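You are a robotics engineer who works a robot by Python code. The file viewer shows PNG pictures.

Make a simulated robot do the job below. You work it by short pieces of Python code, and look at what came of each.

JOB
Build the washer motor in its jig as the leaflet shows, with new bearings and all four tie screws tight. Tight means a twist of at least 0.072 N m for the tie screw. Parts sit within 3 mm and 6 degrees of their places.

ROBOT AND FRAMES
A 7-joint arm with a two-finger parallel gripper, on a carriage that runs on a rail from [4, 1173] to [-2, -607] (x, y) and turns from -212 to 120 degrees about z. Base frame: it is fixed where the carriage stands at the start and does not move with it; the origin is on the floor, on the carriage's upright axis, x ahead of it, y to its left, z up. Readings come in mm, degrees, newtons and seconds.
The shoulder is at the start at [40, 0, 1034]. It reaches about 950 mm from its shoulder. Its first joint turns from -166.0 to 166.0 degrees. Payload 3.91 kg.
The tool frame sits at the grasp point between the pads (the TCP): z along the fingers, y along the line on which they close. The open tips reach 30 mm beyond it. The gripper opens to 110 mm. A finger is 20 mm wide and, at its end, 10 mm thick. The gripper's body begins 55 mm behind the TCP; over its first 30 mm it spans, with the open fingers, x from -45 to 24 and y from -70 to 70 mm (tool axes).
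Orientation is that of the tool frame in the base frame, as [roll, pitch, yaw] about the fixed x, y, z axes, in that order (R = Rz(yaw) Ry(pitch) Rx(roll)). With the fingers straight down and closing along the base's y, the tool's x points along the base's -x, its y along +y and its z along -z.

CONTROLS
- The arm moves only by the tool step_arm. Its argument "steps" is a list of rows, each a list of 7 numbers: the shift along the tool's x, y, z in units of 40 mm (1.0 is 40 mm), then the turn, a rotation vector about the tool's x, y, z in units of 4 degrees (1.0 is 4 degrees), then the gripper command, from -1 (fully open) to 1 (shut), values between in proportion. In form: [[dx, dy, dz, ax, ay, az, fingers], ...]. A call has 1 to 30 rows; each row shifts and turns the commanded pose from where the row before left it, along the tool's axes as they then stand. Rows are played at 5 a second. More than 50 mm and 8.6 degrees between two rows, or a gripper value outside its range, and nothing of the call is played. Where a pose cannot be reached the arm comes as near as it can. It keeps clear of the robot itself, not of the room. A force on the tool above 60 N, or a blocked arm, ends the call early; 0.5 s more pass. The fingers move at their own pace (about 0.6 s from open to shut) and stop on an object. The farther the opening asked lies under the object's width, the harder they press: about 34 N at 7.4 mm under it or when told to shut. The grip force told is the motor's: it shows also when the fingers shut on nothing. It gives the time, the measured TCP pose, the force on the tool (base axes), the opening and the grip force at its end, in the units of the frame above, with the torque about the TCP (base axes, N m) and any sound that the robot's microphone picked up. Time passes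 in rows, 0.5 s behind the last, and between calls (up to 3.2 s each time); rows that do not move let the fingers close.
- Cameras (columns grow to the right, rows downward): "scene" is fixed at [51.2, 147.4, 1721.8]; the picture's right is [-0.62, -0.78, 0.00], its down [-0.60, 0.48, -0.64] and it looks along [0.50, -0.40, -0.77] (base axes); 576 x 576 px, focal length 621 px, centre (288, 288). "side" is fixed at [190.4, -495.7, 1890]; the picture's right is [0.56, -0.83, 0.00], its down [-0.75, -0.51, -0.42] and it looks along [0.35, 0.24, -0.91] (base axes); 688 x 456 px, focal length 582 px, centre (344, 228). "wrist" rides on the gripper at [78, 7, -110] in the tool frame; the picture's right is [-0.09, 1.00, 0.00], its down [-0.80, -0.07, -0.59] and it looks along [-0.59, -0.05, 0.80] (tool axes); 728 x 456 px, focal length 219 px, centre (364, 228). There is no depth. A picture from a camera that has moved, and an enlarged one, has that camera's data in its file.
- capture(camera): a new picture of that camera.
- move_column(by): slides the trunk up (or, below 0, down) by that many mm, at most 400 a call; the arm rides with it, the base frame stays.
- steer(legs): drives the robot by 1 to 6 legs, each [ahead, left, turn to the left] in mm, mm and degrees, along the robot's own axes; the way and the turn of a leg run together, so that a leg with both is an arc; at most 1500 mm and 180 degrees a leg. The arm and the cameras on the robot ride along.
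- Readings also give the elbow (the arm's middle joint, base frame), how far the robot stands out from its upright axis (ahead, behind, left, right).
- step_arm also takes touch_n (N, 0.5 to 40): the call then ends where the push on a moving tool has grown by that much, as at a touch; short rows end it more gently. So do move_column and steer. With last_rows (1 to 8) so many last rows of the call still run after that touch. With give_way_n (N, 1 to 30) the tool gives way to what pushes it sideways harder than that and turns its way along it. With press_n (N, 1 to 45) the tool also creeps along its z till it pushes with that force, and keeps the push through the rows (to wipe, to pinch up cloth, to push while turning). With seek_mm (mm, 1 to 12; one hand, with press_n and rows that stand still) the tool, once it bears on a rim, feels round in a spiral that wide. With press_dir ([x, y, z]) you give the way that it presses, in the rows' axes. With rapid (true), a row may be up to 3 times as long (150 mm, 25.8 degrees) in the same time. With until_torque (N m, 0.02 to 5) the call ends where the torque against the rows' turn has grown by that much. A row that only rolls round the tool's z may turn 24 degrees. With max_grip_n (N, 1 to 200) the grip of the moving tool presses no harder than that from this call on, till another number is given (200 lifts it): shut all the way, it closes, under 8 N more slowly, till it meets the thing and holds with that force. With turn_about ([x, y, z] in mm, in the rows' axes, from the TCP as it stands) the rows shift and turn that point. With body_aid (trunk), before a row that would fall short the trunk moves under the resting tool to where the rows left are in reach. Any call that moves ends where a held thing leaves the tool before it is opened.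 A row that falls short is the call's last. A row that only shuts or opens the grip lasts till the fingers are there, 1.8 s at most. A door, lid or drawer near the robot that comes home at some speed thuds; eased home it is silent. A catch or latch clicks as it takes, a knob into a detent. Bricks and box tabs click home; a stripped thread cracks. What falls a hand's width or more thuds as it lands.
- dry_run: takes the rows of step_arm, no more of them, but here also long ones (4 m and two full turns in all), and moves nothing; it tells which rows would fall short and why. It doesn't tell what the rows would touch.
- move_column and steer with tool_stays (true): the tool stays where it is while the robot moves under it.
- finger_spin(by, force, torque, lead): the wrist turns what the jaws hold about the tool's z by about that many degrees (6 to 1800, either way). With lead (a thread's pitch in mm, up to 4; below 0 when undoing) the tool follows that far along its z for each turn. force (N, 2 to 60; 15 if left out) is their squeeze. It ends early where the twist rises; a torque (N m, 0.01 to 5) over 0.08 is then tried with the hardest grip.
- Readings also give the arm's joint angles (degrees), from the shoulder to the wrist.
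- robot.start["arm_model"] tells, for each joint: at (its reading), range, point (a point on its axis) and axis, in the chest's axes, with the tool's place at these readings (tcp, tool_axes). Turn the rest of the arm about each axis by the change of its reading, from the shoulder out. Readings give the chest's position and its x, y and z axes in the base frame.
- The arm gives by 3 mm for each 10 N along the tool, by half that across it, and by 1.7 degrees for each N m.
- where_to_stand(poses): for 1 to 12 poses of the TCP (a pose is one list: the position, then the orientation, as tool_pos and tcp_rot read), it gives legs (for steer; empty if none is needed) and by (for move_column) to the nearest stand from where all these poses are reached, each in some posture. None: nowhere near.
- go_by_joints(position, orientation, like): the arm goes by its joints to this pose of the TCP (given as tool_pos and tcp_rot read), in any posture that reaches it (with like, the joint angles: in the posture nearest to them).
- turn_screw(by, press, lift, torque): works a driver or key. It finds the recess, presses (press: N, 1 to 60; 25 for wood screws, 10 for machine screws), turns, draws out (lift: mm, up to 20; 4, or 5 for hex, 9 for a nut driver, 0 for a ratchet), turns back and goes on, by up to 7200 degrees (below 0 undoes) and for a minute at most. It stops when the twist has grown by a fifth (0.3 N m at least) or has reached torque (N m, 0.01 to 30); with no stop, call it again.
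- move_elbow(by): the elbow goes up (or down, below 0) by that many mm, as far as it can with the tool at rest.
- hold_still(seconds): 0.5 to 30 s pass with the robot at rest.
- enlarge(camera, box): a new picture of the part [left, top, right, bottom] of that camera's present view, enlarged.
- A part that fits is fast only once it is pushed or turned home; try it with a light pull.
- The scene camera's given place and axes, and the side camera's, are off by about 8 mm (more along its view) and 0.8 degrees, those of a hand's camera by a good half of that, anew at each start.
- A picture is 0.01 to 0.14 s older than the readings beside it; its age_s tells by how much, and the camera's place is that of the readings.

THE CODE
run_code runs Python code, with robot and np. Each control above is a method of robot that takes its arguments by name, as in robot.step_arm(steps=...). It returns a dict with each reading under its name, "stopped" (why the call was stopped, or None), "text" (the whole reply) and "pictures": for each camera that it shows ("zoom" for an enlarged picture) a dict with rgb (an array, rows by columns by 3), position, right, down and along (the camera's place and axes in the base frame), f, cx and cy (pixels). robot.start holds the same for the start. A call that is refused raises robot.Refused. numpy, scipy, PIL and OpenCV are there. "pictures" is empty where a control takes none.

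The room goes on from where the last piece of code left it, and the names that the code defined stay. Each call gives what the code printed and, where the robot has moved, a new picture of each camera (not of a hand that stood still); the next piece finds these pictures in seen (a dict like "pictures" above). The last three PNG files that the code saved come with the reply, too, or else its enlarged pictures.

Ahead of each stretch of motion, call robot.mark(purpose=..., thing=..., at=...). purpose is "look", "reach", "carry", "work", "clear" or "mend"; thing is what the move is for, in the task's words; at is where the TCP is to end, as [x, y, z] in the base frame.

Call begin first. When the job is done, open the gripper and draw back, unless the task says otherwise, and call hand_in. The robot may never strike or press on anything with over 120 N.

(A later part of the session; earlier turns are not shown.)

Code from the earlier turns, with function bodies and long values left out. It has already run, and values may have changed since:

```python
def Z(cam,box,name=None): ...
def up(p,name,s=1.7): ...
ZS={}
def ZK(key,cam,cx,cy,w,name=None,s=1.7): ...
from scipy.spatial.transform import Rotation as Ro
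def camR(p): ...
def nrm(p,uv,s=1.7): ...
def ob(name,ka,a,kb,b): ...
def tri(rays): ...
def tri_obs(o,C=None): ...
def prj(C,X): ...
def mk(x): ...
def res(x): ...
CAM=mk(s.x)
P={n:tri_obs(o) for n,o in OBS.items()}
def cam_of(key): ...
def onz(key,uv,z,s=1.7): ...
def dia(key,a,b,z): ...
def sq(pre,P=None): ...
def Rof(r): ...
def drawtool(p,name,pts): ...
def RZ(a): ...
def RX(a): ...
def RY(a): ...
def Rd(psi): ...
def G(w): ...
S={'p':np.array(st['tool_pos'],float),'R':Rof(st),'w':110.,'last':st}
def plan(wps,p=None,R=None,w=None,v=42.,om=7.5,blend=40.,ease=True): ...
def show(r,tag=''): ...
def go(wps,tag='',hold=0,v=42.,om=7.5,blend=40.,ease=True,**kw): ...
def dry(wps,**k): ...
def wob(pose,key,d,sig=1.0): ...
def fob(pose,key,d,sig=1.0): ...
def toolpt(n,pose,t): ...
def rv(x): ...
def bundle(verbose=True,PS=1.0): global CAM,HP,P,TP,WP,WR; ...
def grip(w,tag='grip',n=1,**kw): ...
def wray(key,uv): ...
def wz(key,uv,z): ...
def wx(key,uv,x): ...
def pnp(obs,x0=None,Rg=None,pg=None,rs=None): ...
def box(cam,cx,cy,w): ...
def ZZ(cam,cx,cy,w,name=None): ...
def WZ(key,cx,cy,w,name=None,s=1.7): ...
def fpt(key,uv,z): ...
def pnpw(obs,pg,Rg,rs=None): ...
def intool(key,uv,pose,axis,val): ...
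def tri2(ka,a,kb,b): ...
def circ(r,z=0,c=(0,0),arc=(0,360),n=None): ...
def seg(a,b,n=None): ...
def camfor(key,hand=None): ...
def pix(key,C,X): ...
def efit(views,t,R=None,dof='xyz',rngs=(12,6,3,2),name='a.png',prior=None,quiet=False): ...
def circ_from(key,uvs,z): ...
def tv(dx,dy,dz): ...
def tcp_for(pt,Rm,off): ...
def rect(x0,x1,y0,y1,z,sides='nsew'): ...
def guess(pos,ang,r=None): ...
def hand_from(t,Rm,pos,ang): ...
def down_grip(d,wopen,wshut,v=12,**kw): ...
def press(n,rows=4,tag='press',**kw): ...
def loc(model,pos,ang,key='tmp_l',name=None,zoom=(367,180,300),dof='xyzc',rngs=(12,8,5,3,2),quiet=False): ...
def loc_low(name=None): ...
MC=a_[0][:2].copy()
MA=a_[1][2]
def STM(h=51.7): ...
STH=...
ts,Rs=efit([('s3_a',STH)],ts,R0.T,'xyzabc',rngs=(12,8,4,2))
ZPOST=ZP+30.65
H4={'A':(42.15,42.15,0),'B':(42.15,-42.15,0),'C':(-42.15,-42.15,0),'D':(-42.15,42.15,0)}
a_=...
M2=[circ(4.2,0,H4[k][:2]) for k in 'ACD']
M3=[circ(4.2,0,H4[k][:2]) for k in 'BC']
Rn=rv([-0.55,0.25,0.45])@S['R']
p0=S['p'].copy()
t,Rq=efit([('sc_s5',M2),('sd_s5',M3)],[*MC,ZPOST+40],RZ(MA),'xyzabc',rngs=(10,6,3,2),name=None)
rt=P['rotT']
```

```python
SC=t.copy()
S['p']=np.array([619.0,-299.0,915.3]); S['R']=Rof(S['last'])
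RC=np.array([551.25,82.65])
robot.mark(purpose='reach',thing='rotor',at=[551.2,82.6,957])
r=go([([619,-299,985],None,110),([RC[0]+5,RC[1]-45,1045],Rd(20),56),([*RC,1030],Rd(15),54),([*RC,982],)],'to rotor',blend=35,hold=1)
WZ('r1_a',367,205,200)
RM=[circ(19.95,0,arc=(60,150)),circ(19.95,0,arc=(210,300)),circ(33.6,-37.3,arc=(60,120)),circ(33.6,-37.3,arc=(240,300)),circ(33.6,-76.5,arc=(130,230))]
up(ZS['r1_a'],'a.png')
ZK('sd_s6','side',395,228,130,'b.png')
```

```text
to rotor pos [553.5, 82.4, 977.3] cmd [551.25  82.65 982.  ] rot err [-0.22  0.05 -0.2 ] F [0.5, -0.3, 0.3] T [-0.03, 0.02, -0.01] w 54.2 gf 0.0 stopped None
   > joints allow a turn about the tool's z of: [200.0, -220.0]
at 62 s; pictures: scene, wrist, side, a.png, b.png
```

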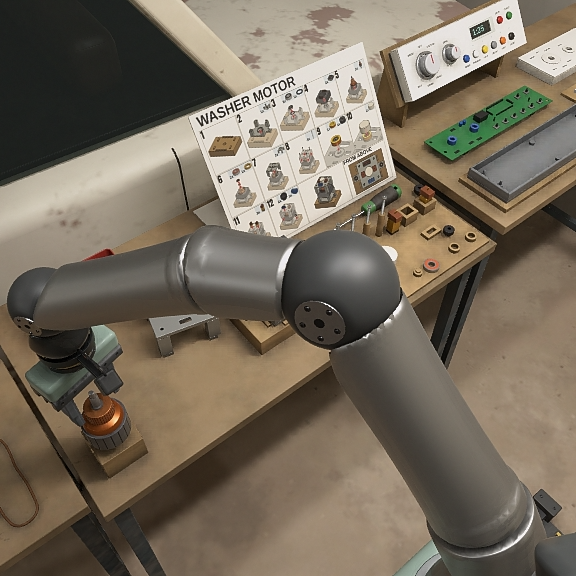

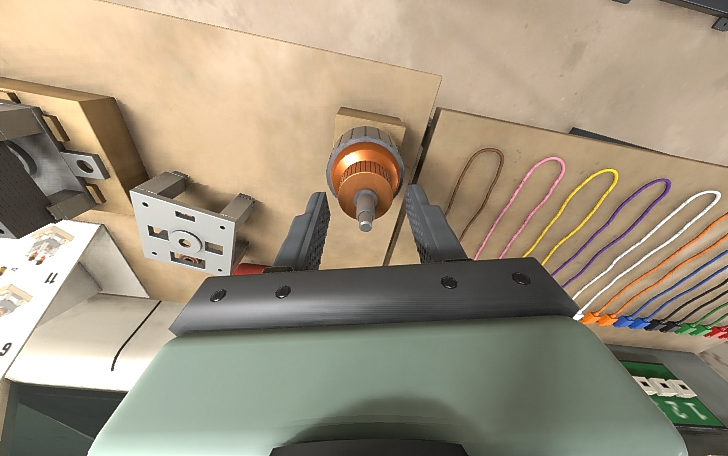

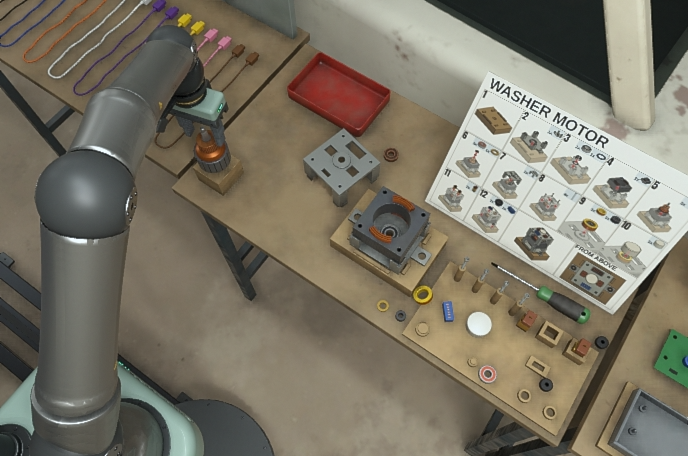

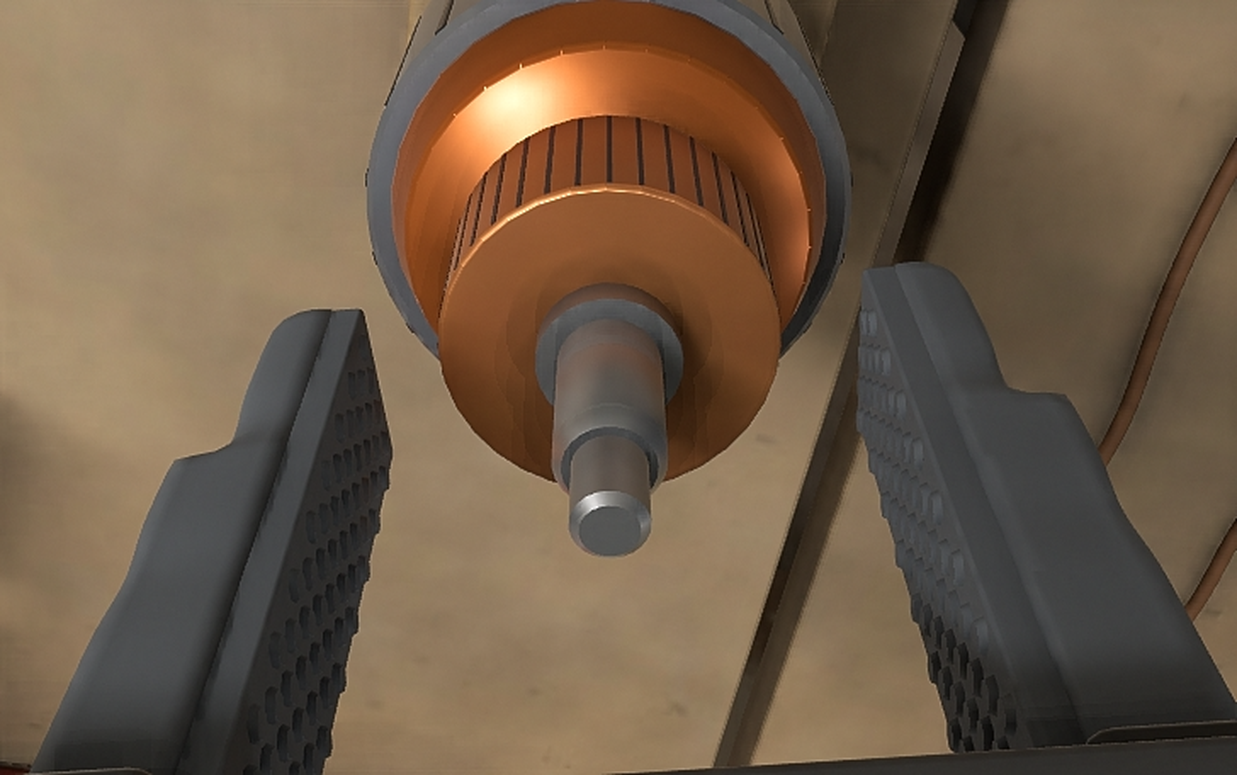

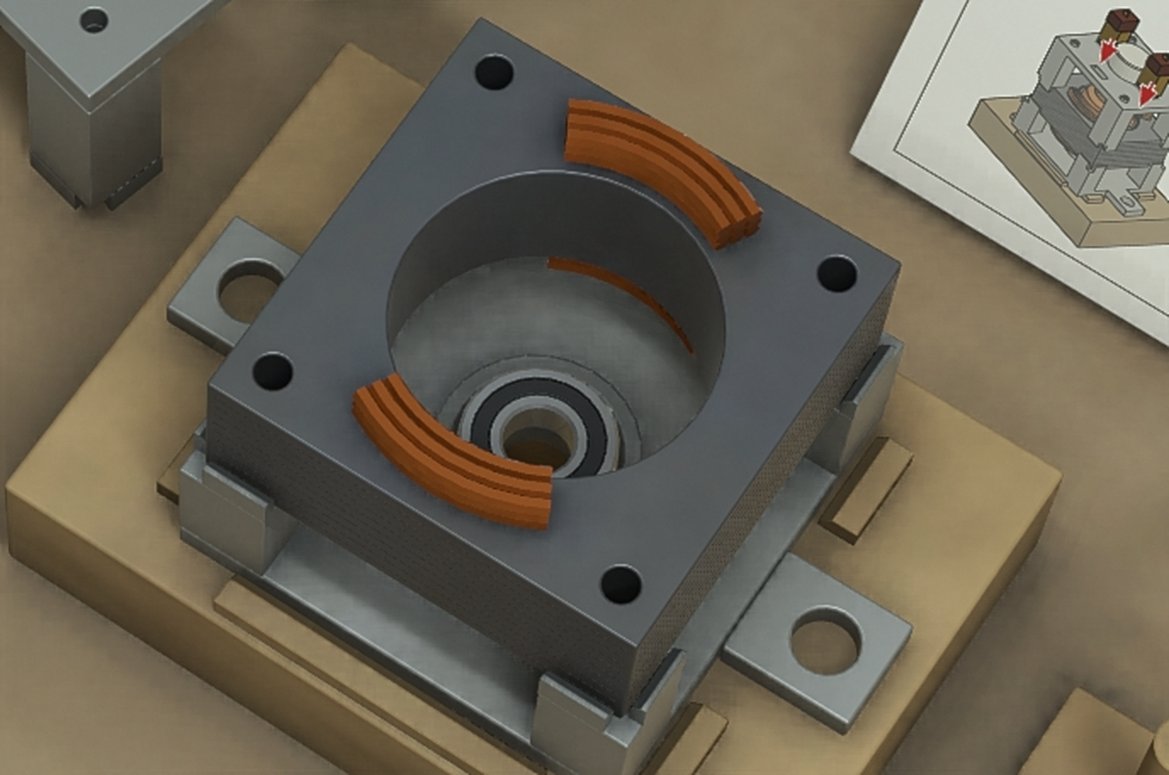

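```python
WZ('r1_a',367,190,200)
print(circ_from('r1_a',[(439,437),(608,283),(781,437)],33))
RM=[circ(20.0,0,arc=(-115,-25)),circ(20.0,0,arc=(25,115)),circ(33.6,-37.3,arc=(-110,-70)),circ(33.6,-37.3,arc=(70,110)),circ(2.9,35.7)]
t0,Rg=guess([*RC,944.5],15)
tr,Rr=efit([('r1_a',RM)],t0+[0,0,0],Rg,'xyz',rngs=(14,8,4,2))
print('stator',efit([('sd_s6',[circ(4.2,0,H4[k][:2]) for k in 'ABCD']+[circ(35.2,0,arc=(30,150))])],SC,RZ(.4),'xyc',rngs=(4,2),name=None)[0],'brg',efit([('sd_s6',[circ(14.82,0,arc=(-110,80)),circ(10.38,0,arc=(-110,80))])],[*MC,862.4],dof='xy',name=None,rngs=(5,3,2))[0])
```

```text
(array([ 0.08, -0.82, 33.  ]), np.float64(20.181123384707604))
fit [ 1.29 -0.81 31.75] rot [0. 0. 0.] inl 79 / 99
fit [ 617.98 -298.2   918.54] rot [0.   0.   0.03] inl 145 / 162
fit [ 617.34 -298.68  862.4 ] rot [0. 0. 0.] inl 86 / 90
stator [ 617.98 -298.2   918.54] brg [ 617.34 -298.68  862.4 ]
at 62 s; pictures: a.png
```

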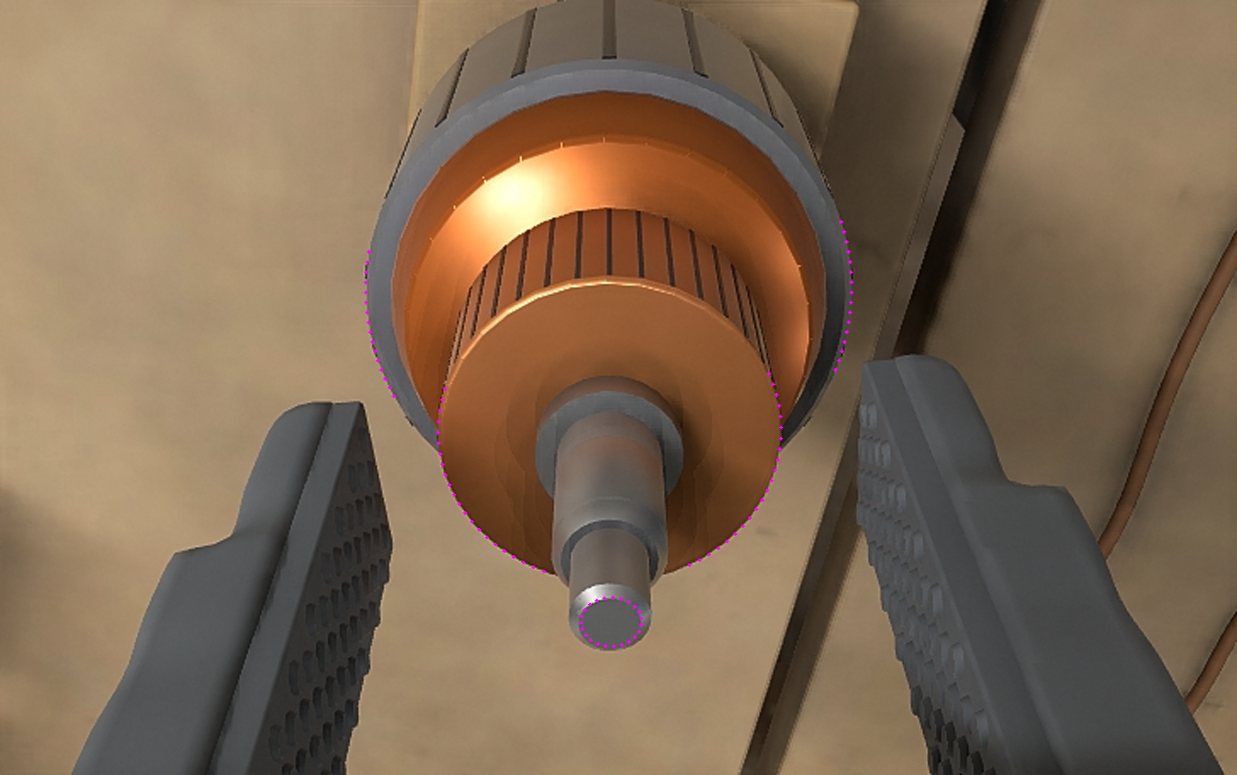

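```python
print(wx('r1_a',(608,208),21.2))
S['p']=np.array([*RC,944.5])-Rof(S['last'])@tr
S['R']=rv([-0.1,0.05,0])@Rd(15)
rows,(p_,R_,w_)=plan([(tv(1.1,-0.8,18.3),Rd(15),50)],v=12,ease=False)
rows+=[[0,0,0,0,0,0,G(50)],[0,0,0,0,0,0,G(20)]]
r=robot.step_arm(steps=rows); S.update(p=p_,R=R_,w=20.); show(r,'grip')
WZ('r2_a',367,205,220)
tr,Rr=efit([('r2_a',RM)],[0,0,13.4],Rg,'xyz',rngs=(14,8,4,2))
```

```text
[21.2   0.8  53.87]
grip pos [550.9, 80.6, 958.5] cmd [551.44  82.79 957.94] rot err [ 0.27 -0.24 -0.4 ] F [0.5, -1.1, 0.5] T [0.07, 0.05, -0.01] w 39.4 gf 34.5 stopped None
   > mean force: [0.14, -0.34, -0.03]
   > joints allow a turn about the tool's z of: [200.0, -220.0]
fit [-0.57 -0.01 13.74] rot [0. 0. 0.] inl 58 / 99
at 63 s; pictures: scene, wrist, side, a.png
```

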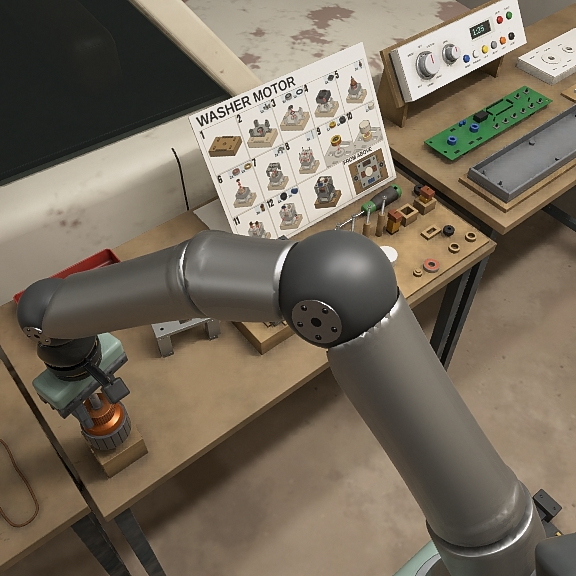

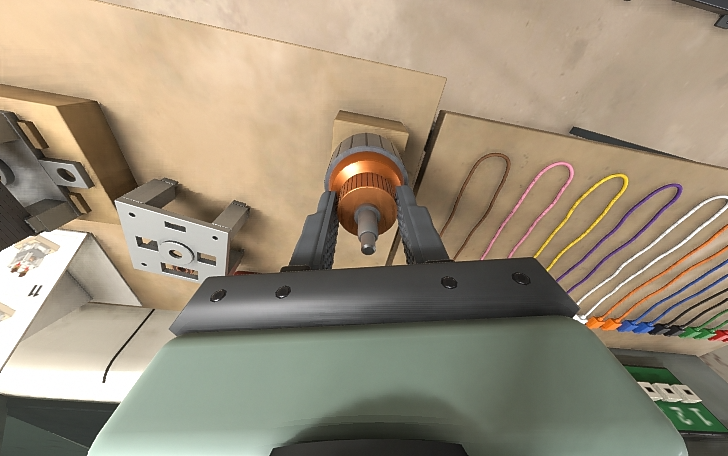

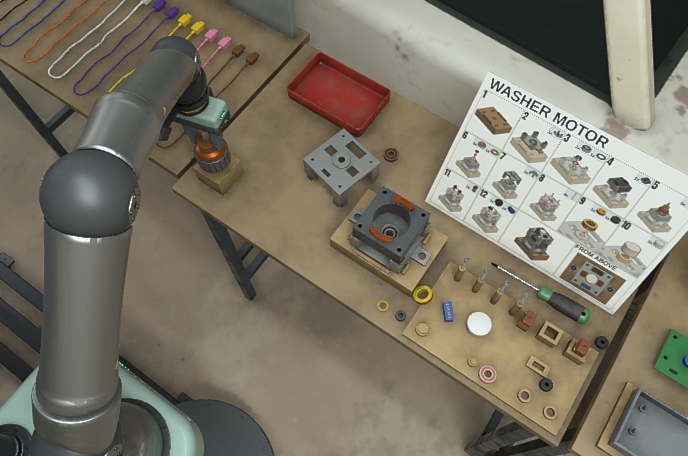

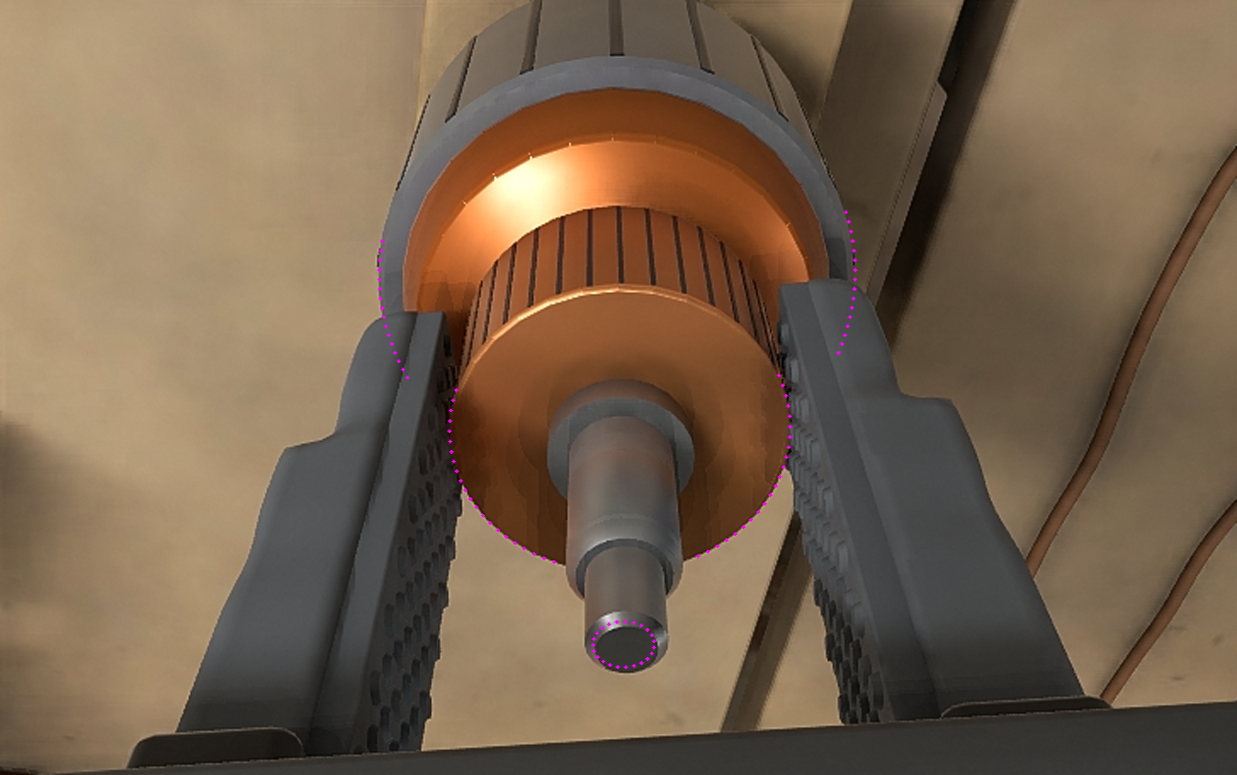

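```python
S['p']=np.array([550.8,82.3,958.2])
robot.mark(purpose='carry',thing='rotor',at=[617.5,-298.5,969])
r=go([(S['p']+[0,0,95],)],'draw',v=18,hold=2)
ZK('sc_r3','scene',85,415,130,'b.png'); ZK('sd_r3','side',205,140,130,'c.png')
```

```text
draw pos [551.9, 82.1, 1053.8] cmd [ 550.8   82.3 1053.2] rot err [ 0.15 -0.17 -0.4 ] F [-0.1, -0.7, -15.2] T [-0.02, 0.02, 0.01] w 39.4 gf 33.8 stopped None
   > mean force: [-0.05, 0.2, -14.02]
   > joints allow a turn about the tool's z of: [170.0, -220.0]
at 65 s; pictures: scene, wrist, side, b.png, c.png
```

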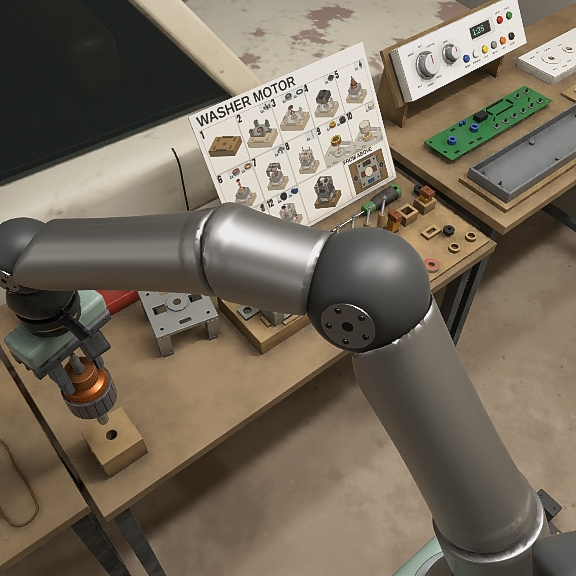

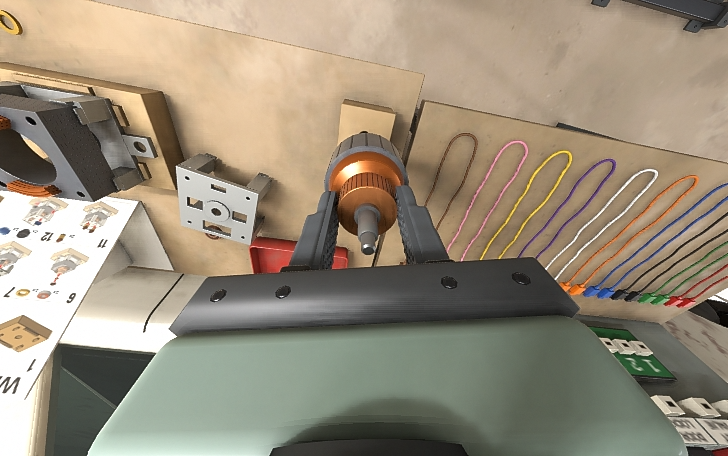

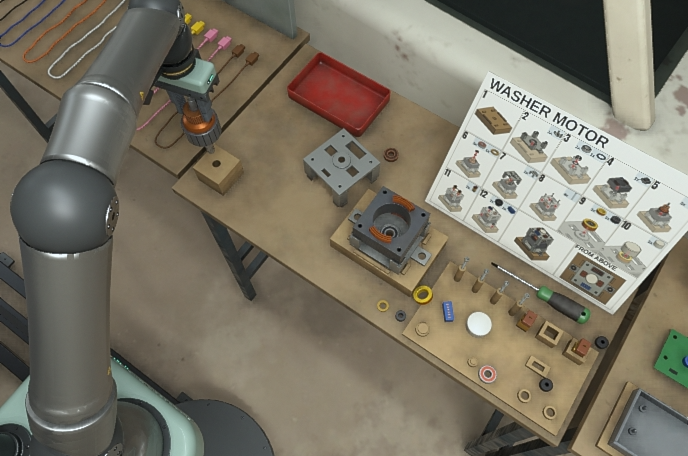

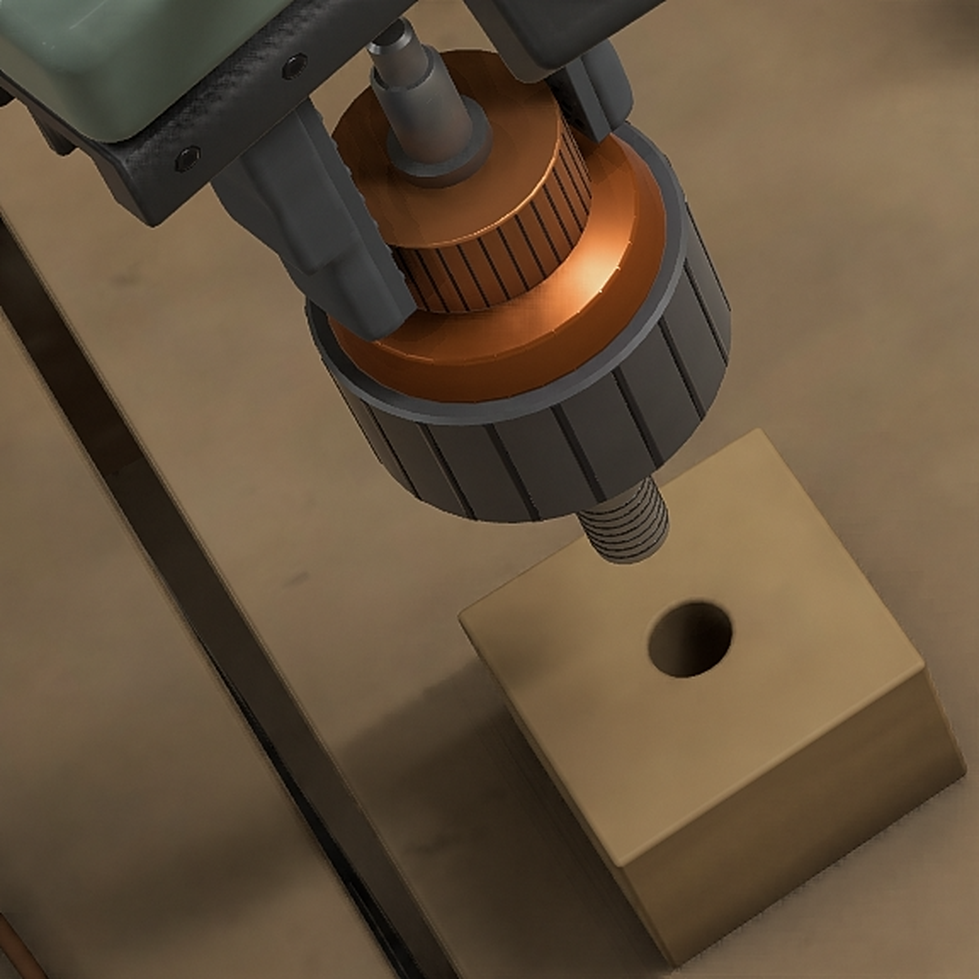

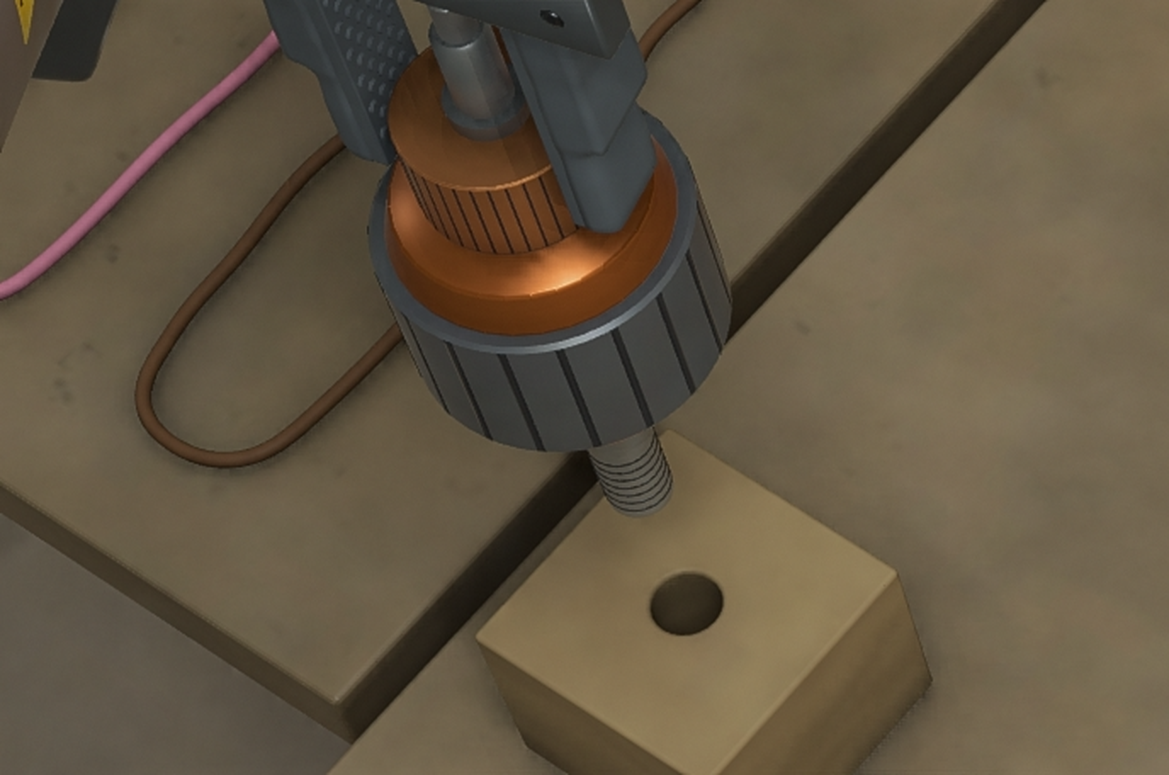

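```python
def near(key,pos,w=80):
    d=CAM[cam_of(key)][0][:2]-np.array(pos)[:2]; a=np.degrees(np.arctan2(d[1],d[0])); return (a-w,a+w)
c0=[551.3,82.5]
tA,_=efit([(k,[circ(20,0,arc=near(k,c0,50))]+[circ(8.5,0,arc=near(k,c0,60))]) for k in('sc_r3','sd_r3')],[*c0,1039.8],rngs=(6,3,2),name=None)
tB,_=efit([(k,[circ(33.6,0,arc=near(k,c0,88))]) for k in('sc_r3','sd_r3')],[*c0,963.5],rngs=(6,3,2),name=None)
print(tri2('sc_r3',(631,530),'sd_r3',(640,487)))
tC,_=efit([(k,[circ(7.2,0,arc=near(k,c0,85))]) for k in('sc_r3','sd_r3')],[*c0,902],rngs=(8,4,2),name='a.png')
```

```text
fit [ 551.48   83.91 1040.05] rot [0. 0. 0.] inl 74 / 93
fit [551.37  83.81 967.18] rot [0. 0. 0.] inl 82 / 88
[551.38  83.77 900.25]
fit [551.07  84.07 901.53] rot [0. 0. 0.] inl 36 / 54
at 65 s; pictures: a.png, ya.png
```

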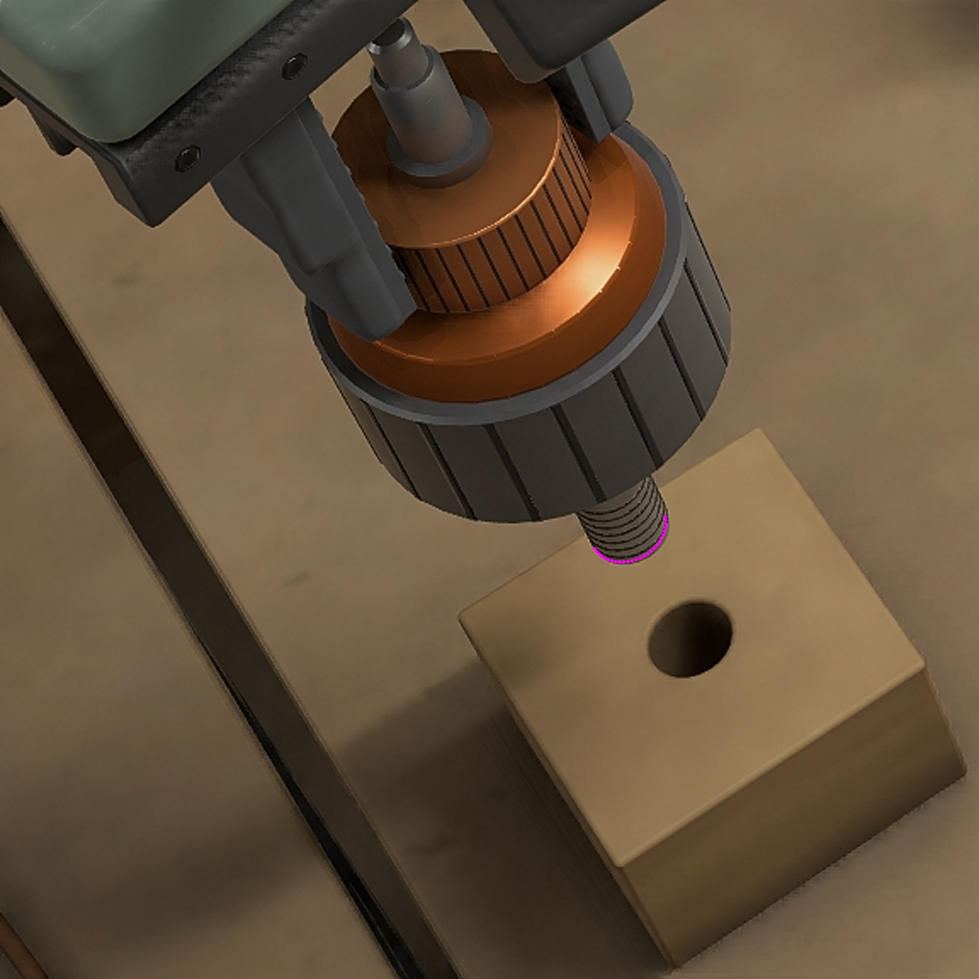

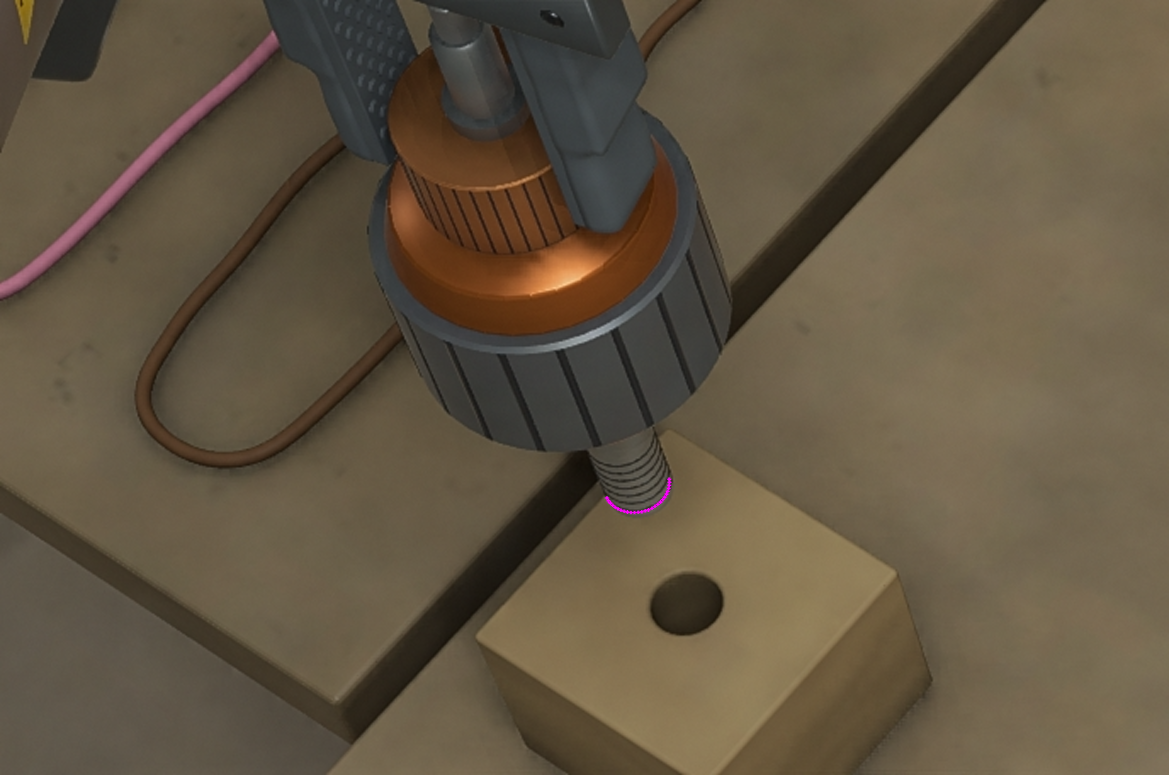

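```python
off=S['p']*0
S['p']=np.array([551.4,83.85,1053.75])   # frame of the rotor's axis
AX=np.array([617.6,-298.6])
r=go([([551.4,75,1108],),([*AX,1108],),([*AX,1027],)],'to jig',v=34,blend=30,hold=2)
ZK('sc_r4','scene',283,262,110); ZK('sd_r4','side',398,212,130)
c0=AX; zt=S['last']['tool_pos'][2]-13.7
tA,_=efit([(k,[circ(20,0,arc=near(k,c0,50))]+[circ(33.6,-72.9,arc=near(k,c0,88))]) for k in('sc_r4','sd_r4')],[*c0,zt],rngs=(12,6,3,2),name='a.png')
```

```text
to jig pos [614.7, -300.0, 1027.5] cmd [ 617.6 -298.6 1027. ] rot err [ 0.15 -0.17 -0.4 ] F [0.2, -0.3, -13.9] T [-0.02, 0.03, -0.03] w 39.4 gf 34.1 stopped None
   > mean force: [-0.27, 0.1, -14.59]
   > joints allow a turn about the tool's z of: [230.0, -170.0]
fit [ 615.39 -300.42 1012.81] rot [0. 0. 0.] inl 113 / 138
at 69 s; pictures: scene, wrist, side, a.png, ya.png
```

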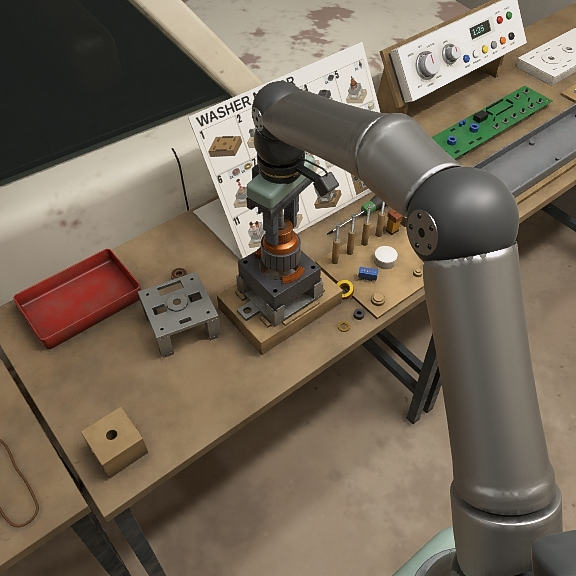

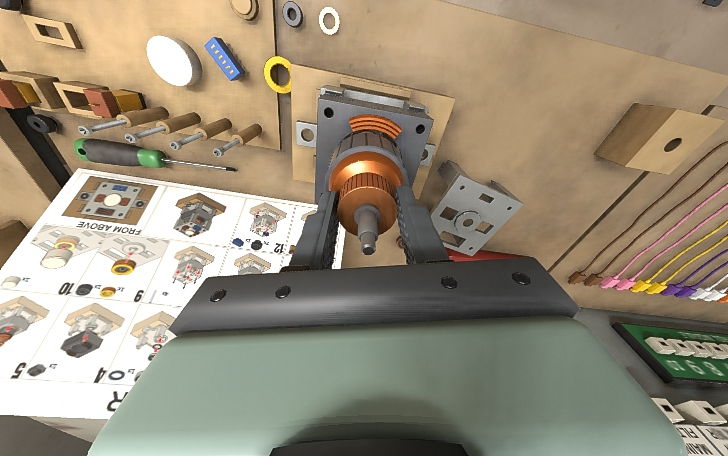

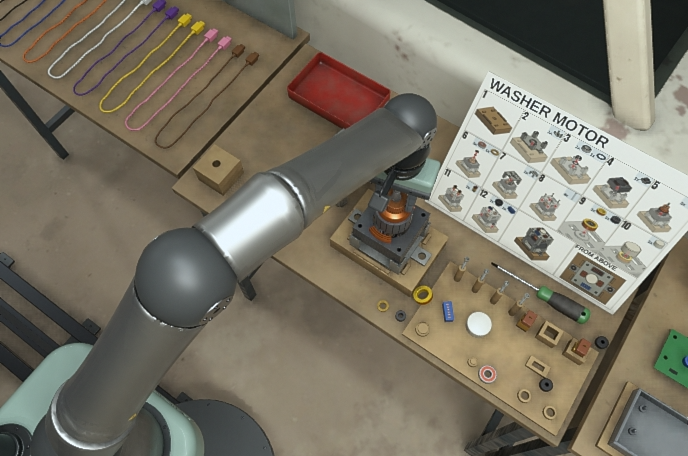

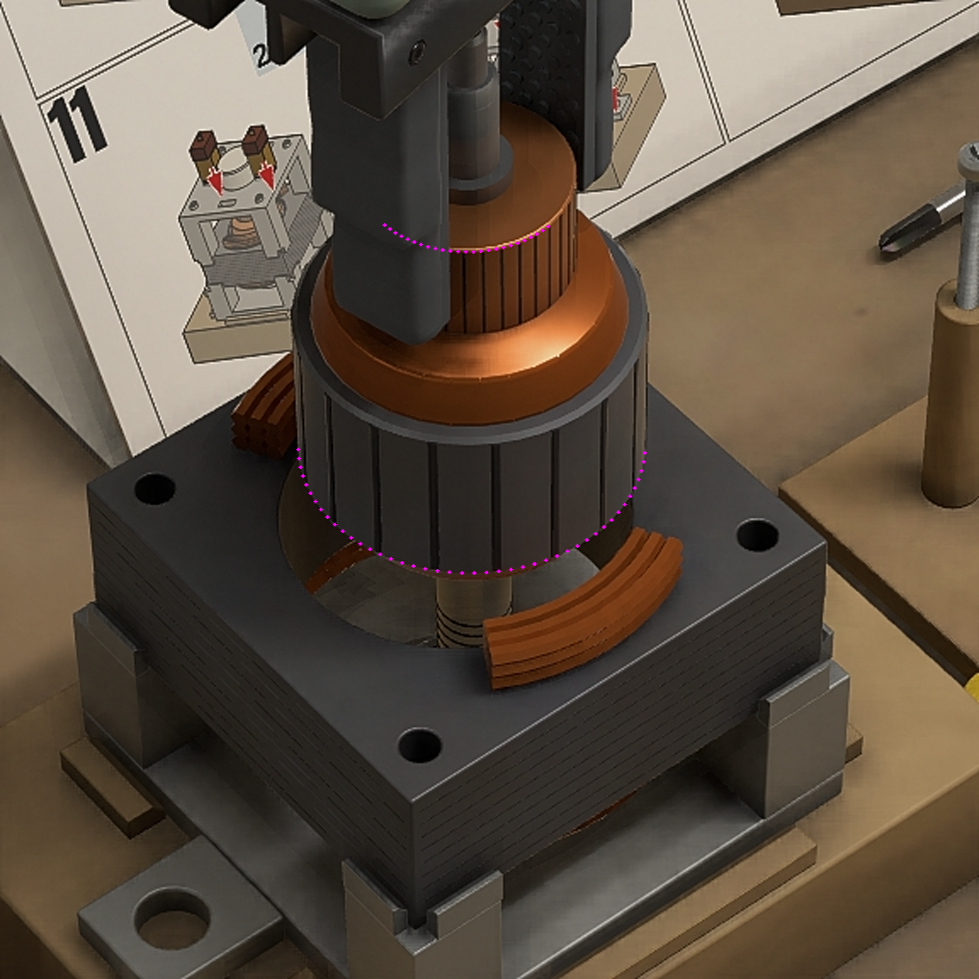

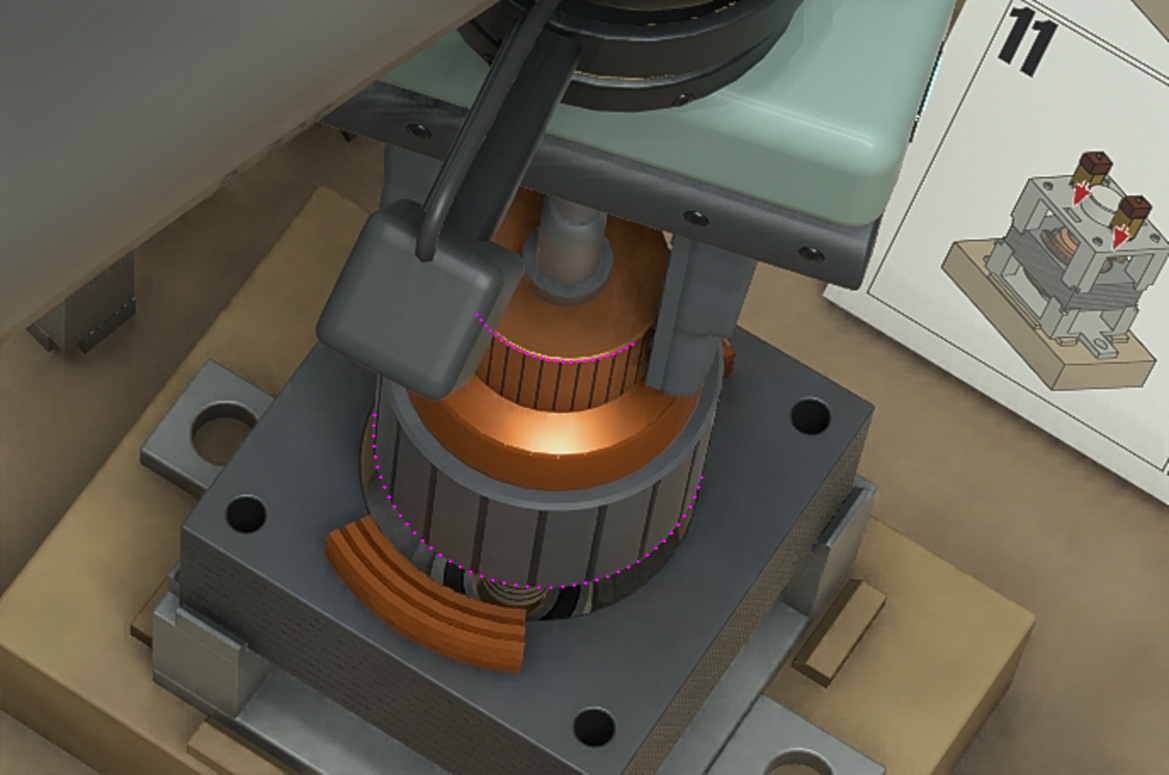

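```python
def rot_meas(name=None):
    ZK('sc_r4','scene',283,262,110); ZK('sd_r4','side',398,212,130)
    zt=S['last']['tool_pos'][2]-14.3; c0=AX
    return efit([(k,[circ(20,0,arc=near(k,c0,50))]+[circ(33.6,-72.9,arc=near(k,c0,88))]) for k in('sc_r4','sd_r4')],[*c0,zt],rngs=(10,6,3,2),name=name)[0]
r=go([(S['p']+[1.9,1.6,-4.5],)],'align',hold=2)
tA=rot_meas()
```

```text
align pos [617.4, -299.6, 1022.0] cmd [ 619.5 -297.  1022.5] rot err [ 0.15 -0.17 -0.4 ] F [0.4, 0.3, -14.6] T [0.0, 0.03, 0.02] w 39.4 gf 34.8 stopped None
   > mean force: [0.0, 0.55, -14.45]
   > joints allow a turn about the tool's z of: [230.0, -170.0]
fit [ 617.4  -298.87 1007.62] rot [0. 0. 0.] inl 114 / 138
at 70 s; pictures: scene, wrist, side, 197_zoom.png, 198_zoom.png
```

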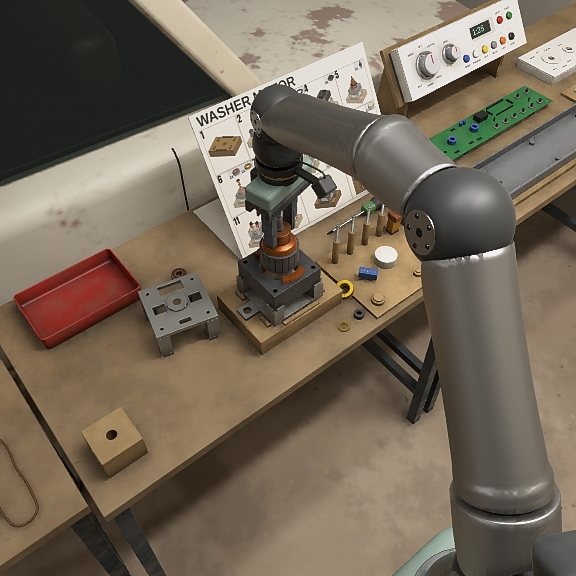

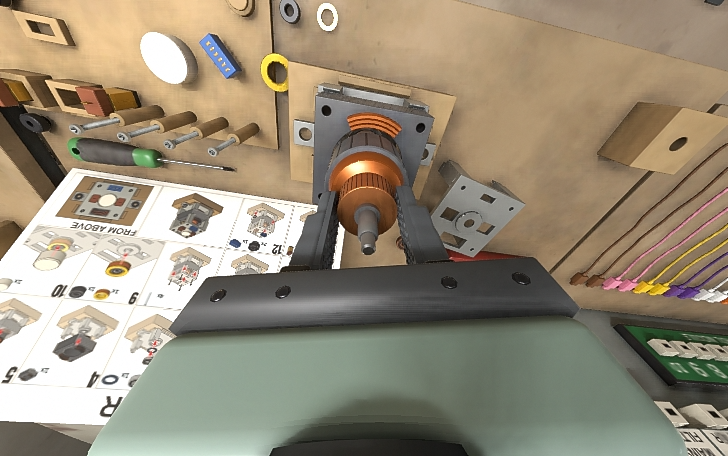

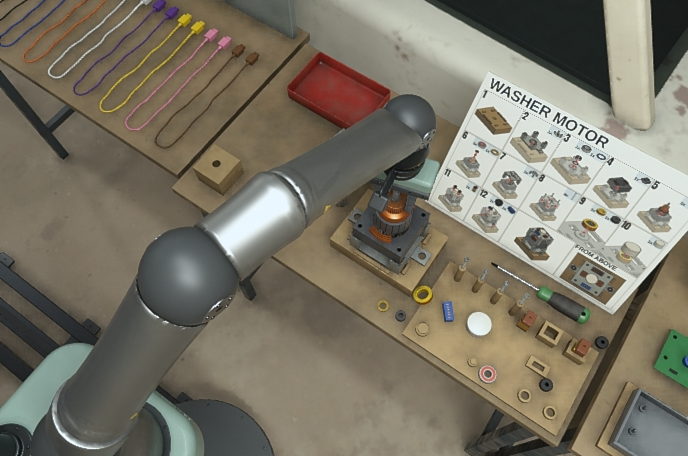

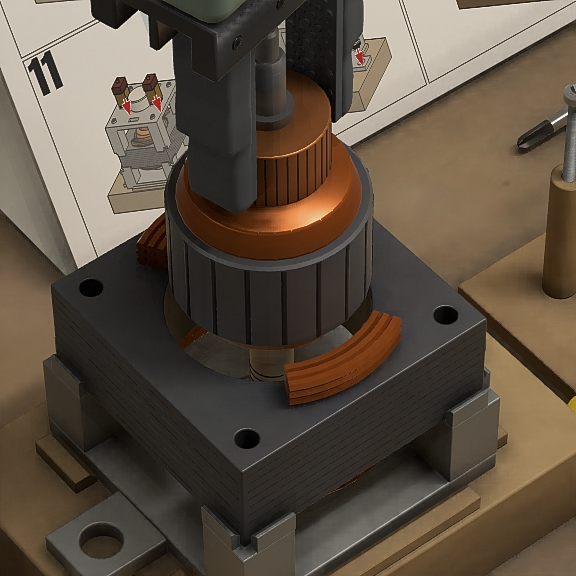

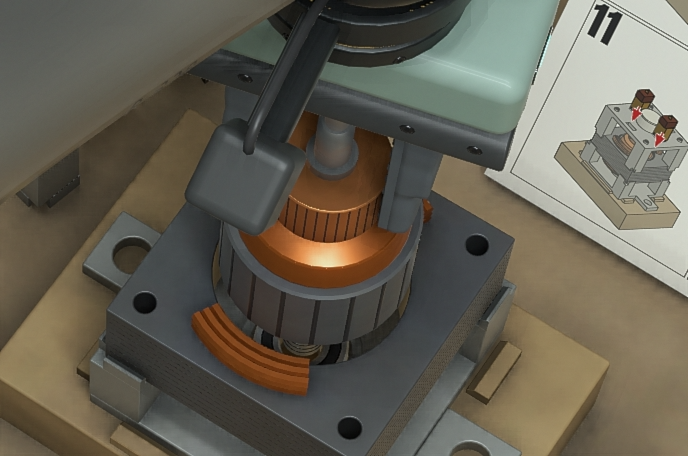

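```python
r=go([(S['p']+[0.2,0.2,-12],),(S['p']+[0.3,0.3,-62],)],'insert',v=4,blend=1,ease=False,touch_n=12)
def rot_top(name=None):
    ZK('sc_r4','scene',283,262,110); ZK('sd_r4','side',398,212,130)
    zt=S['last']['tool_pos'][2]-14.3; c0=AX
    return efit([(k,[circ(20,0,arc=near(k,c0,50))]+[circ(33.6,-37.5,arc=near(k,c0,88))]) for k in('sc_r4','sd_r4')],[*c0,zt],rngs=(10,6,3,2),name=name)[0]
tA=rot_top('a.png')
```

```text
insert pos [618.5, -299.9, 968.4] cmd [ 618.5 -299.9  968.4] rot err [ 0.32 -0.02 -0.3 ] F [-1.2, 0.3, -10.7] T [0.04, 0.11, -0.01] w 39.4 gf 33.8 stopped stopped in row 16: the force on the tool changed by as much as was asked; the commanded pose now lies on the row's line, as far along as the tool got
   > joints allow a turn about the tool's z of: [230.0, -180.0]
   > stopped in row 16: the force on the tool changed by as much as was asked; the commanded pose now lies on the row's line, as far along as the tool got
fit [ 618.63 -298.66  954.83] rot [0. 0. 0.] inl 97 / 138
at 74 s; pictures: scene, wrist, side, a.png, ya.png
```

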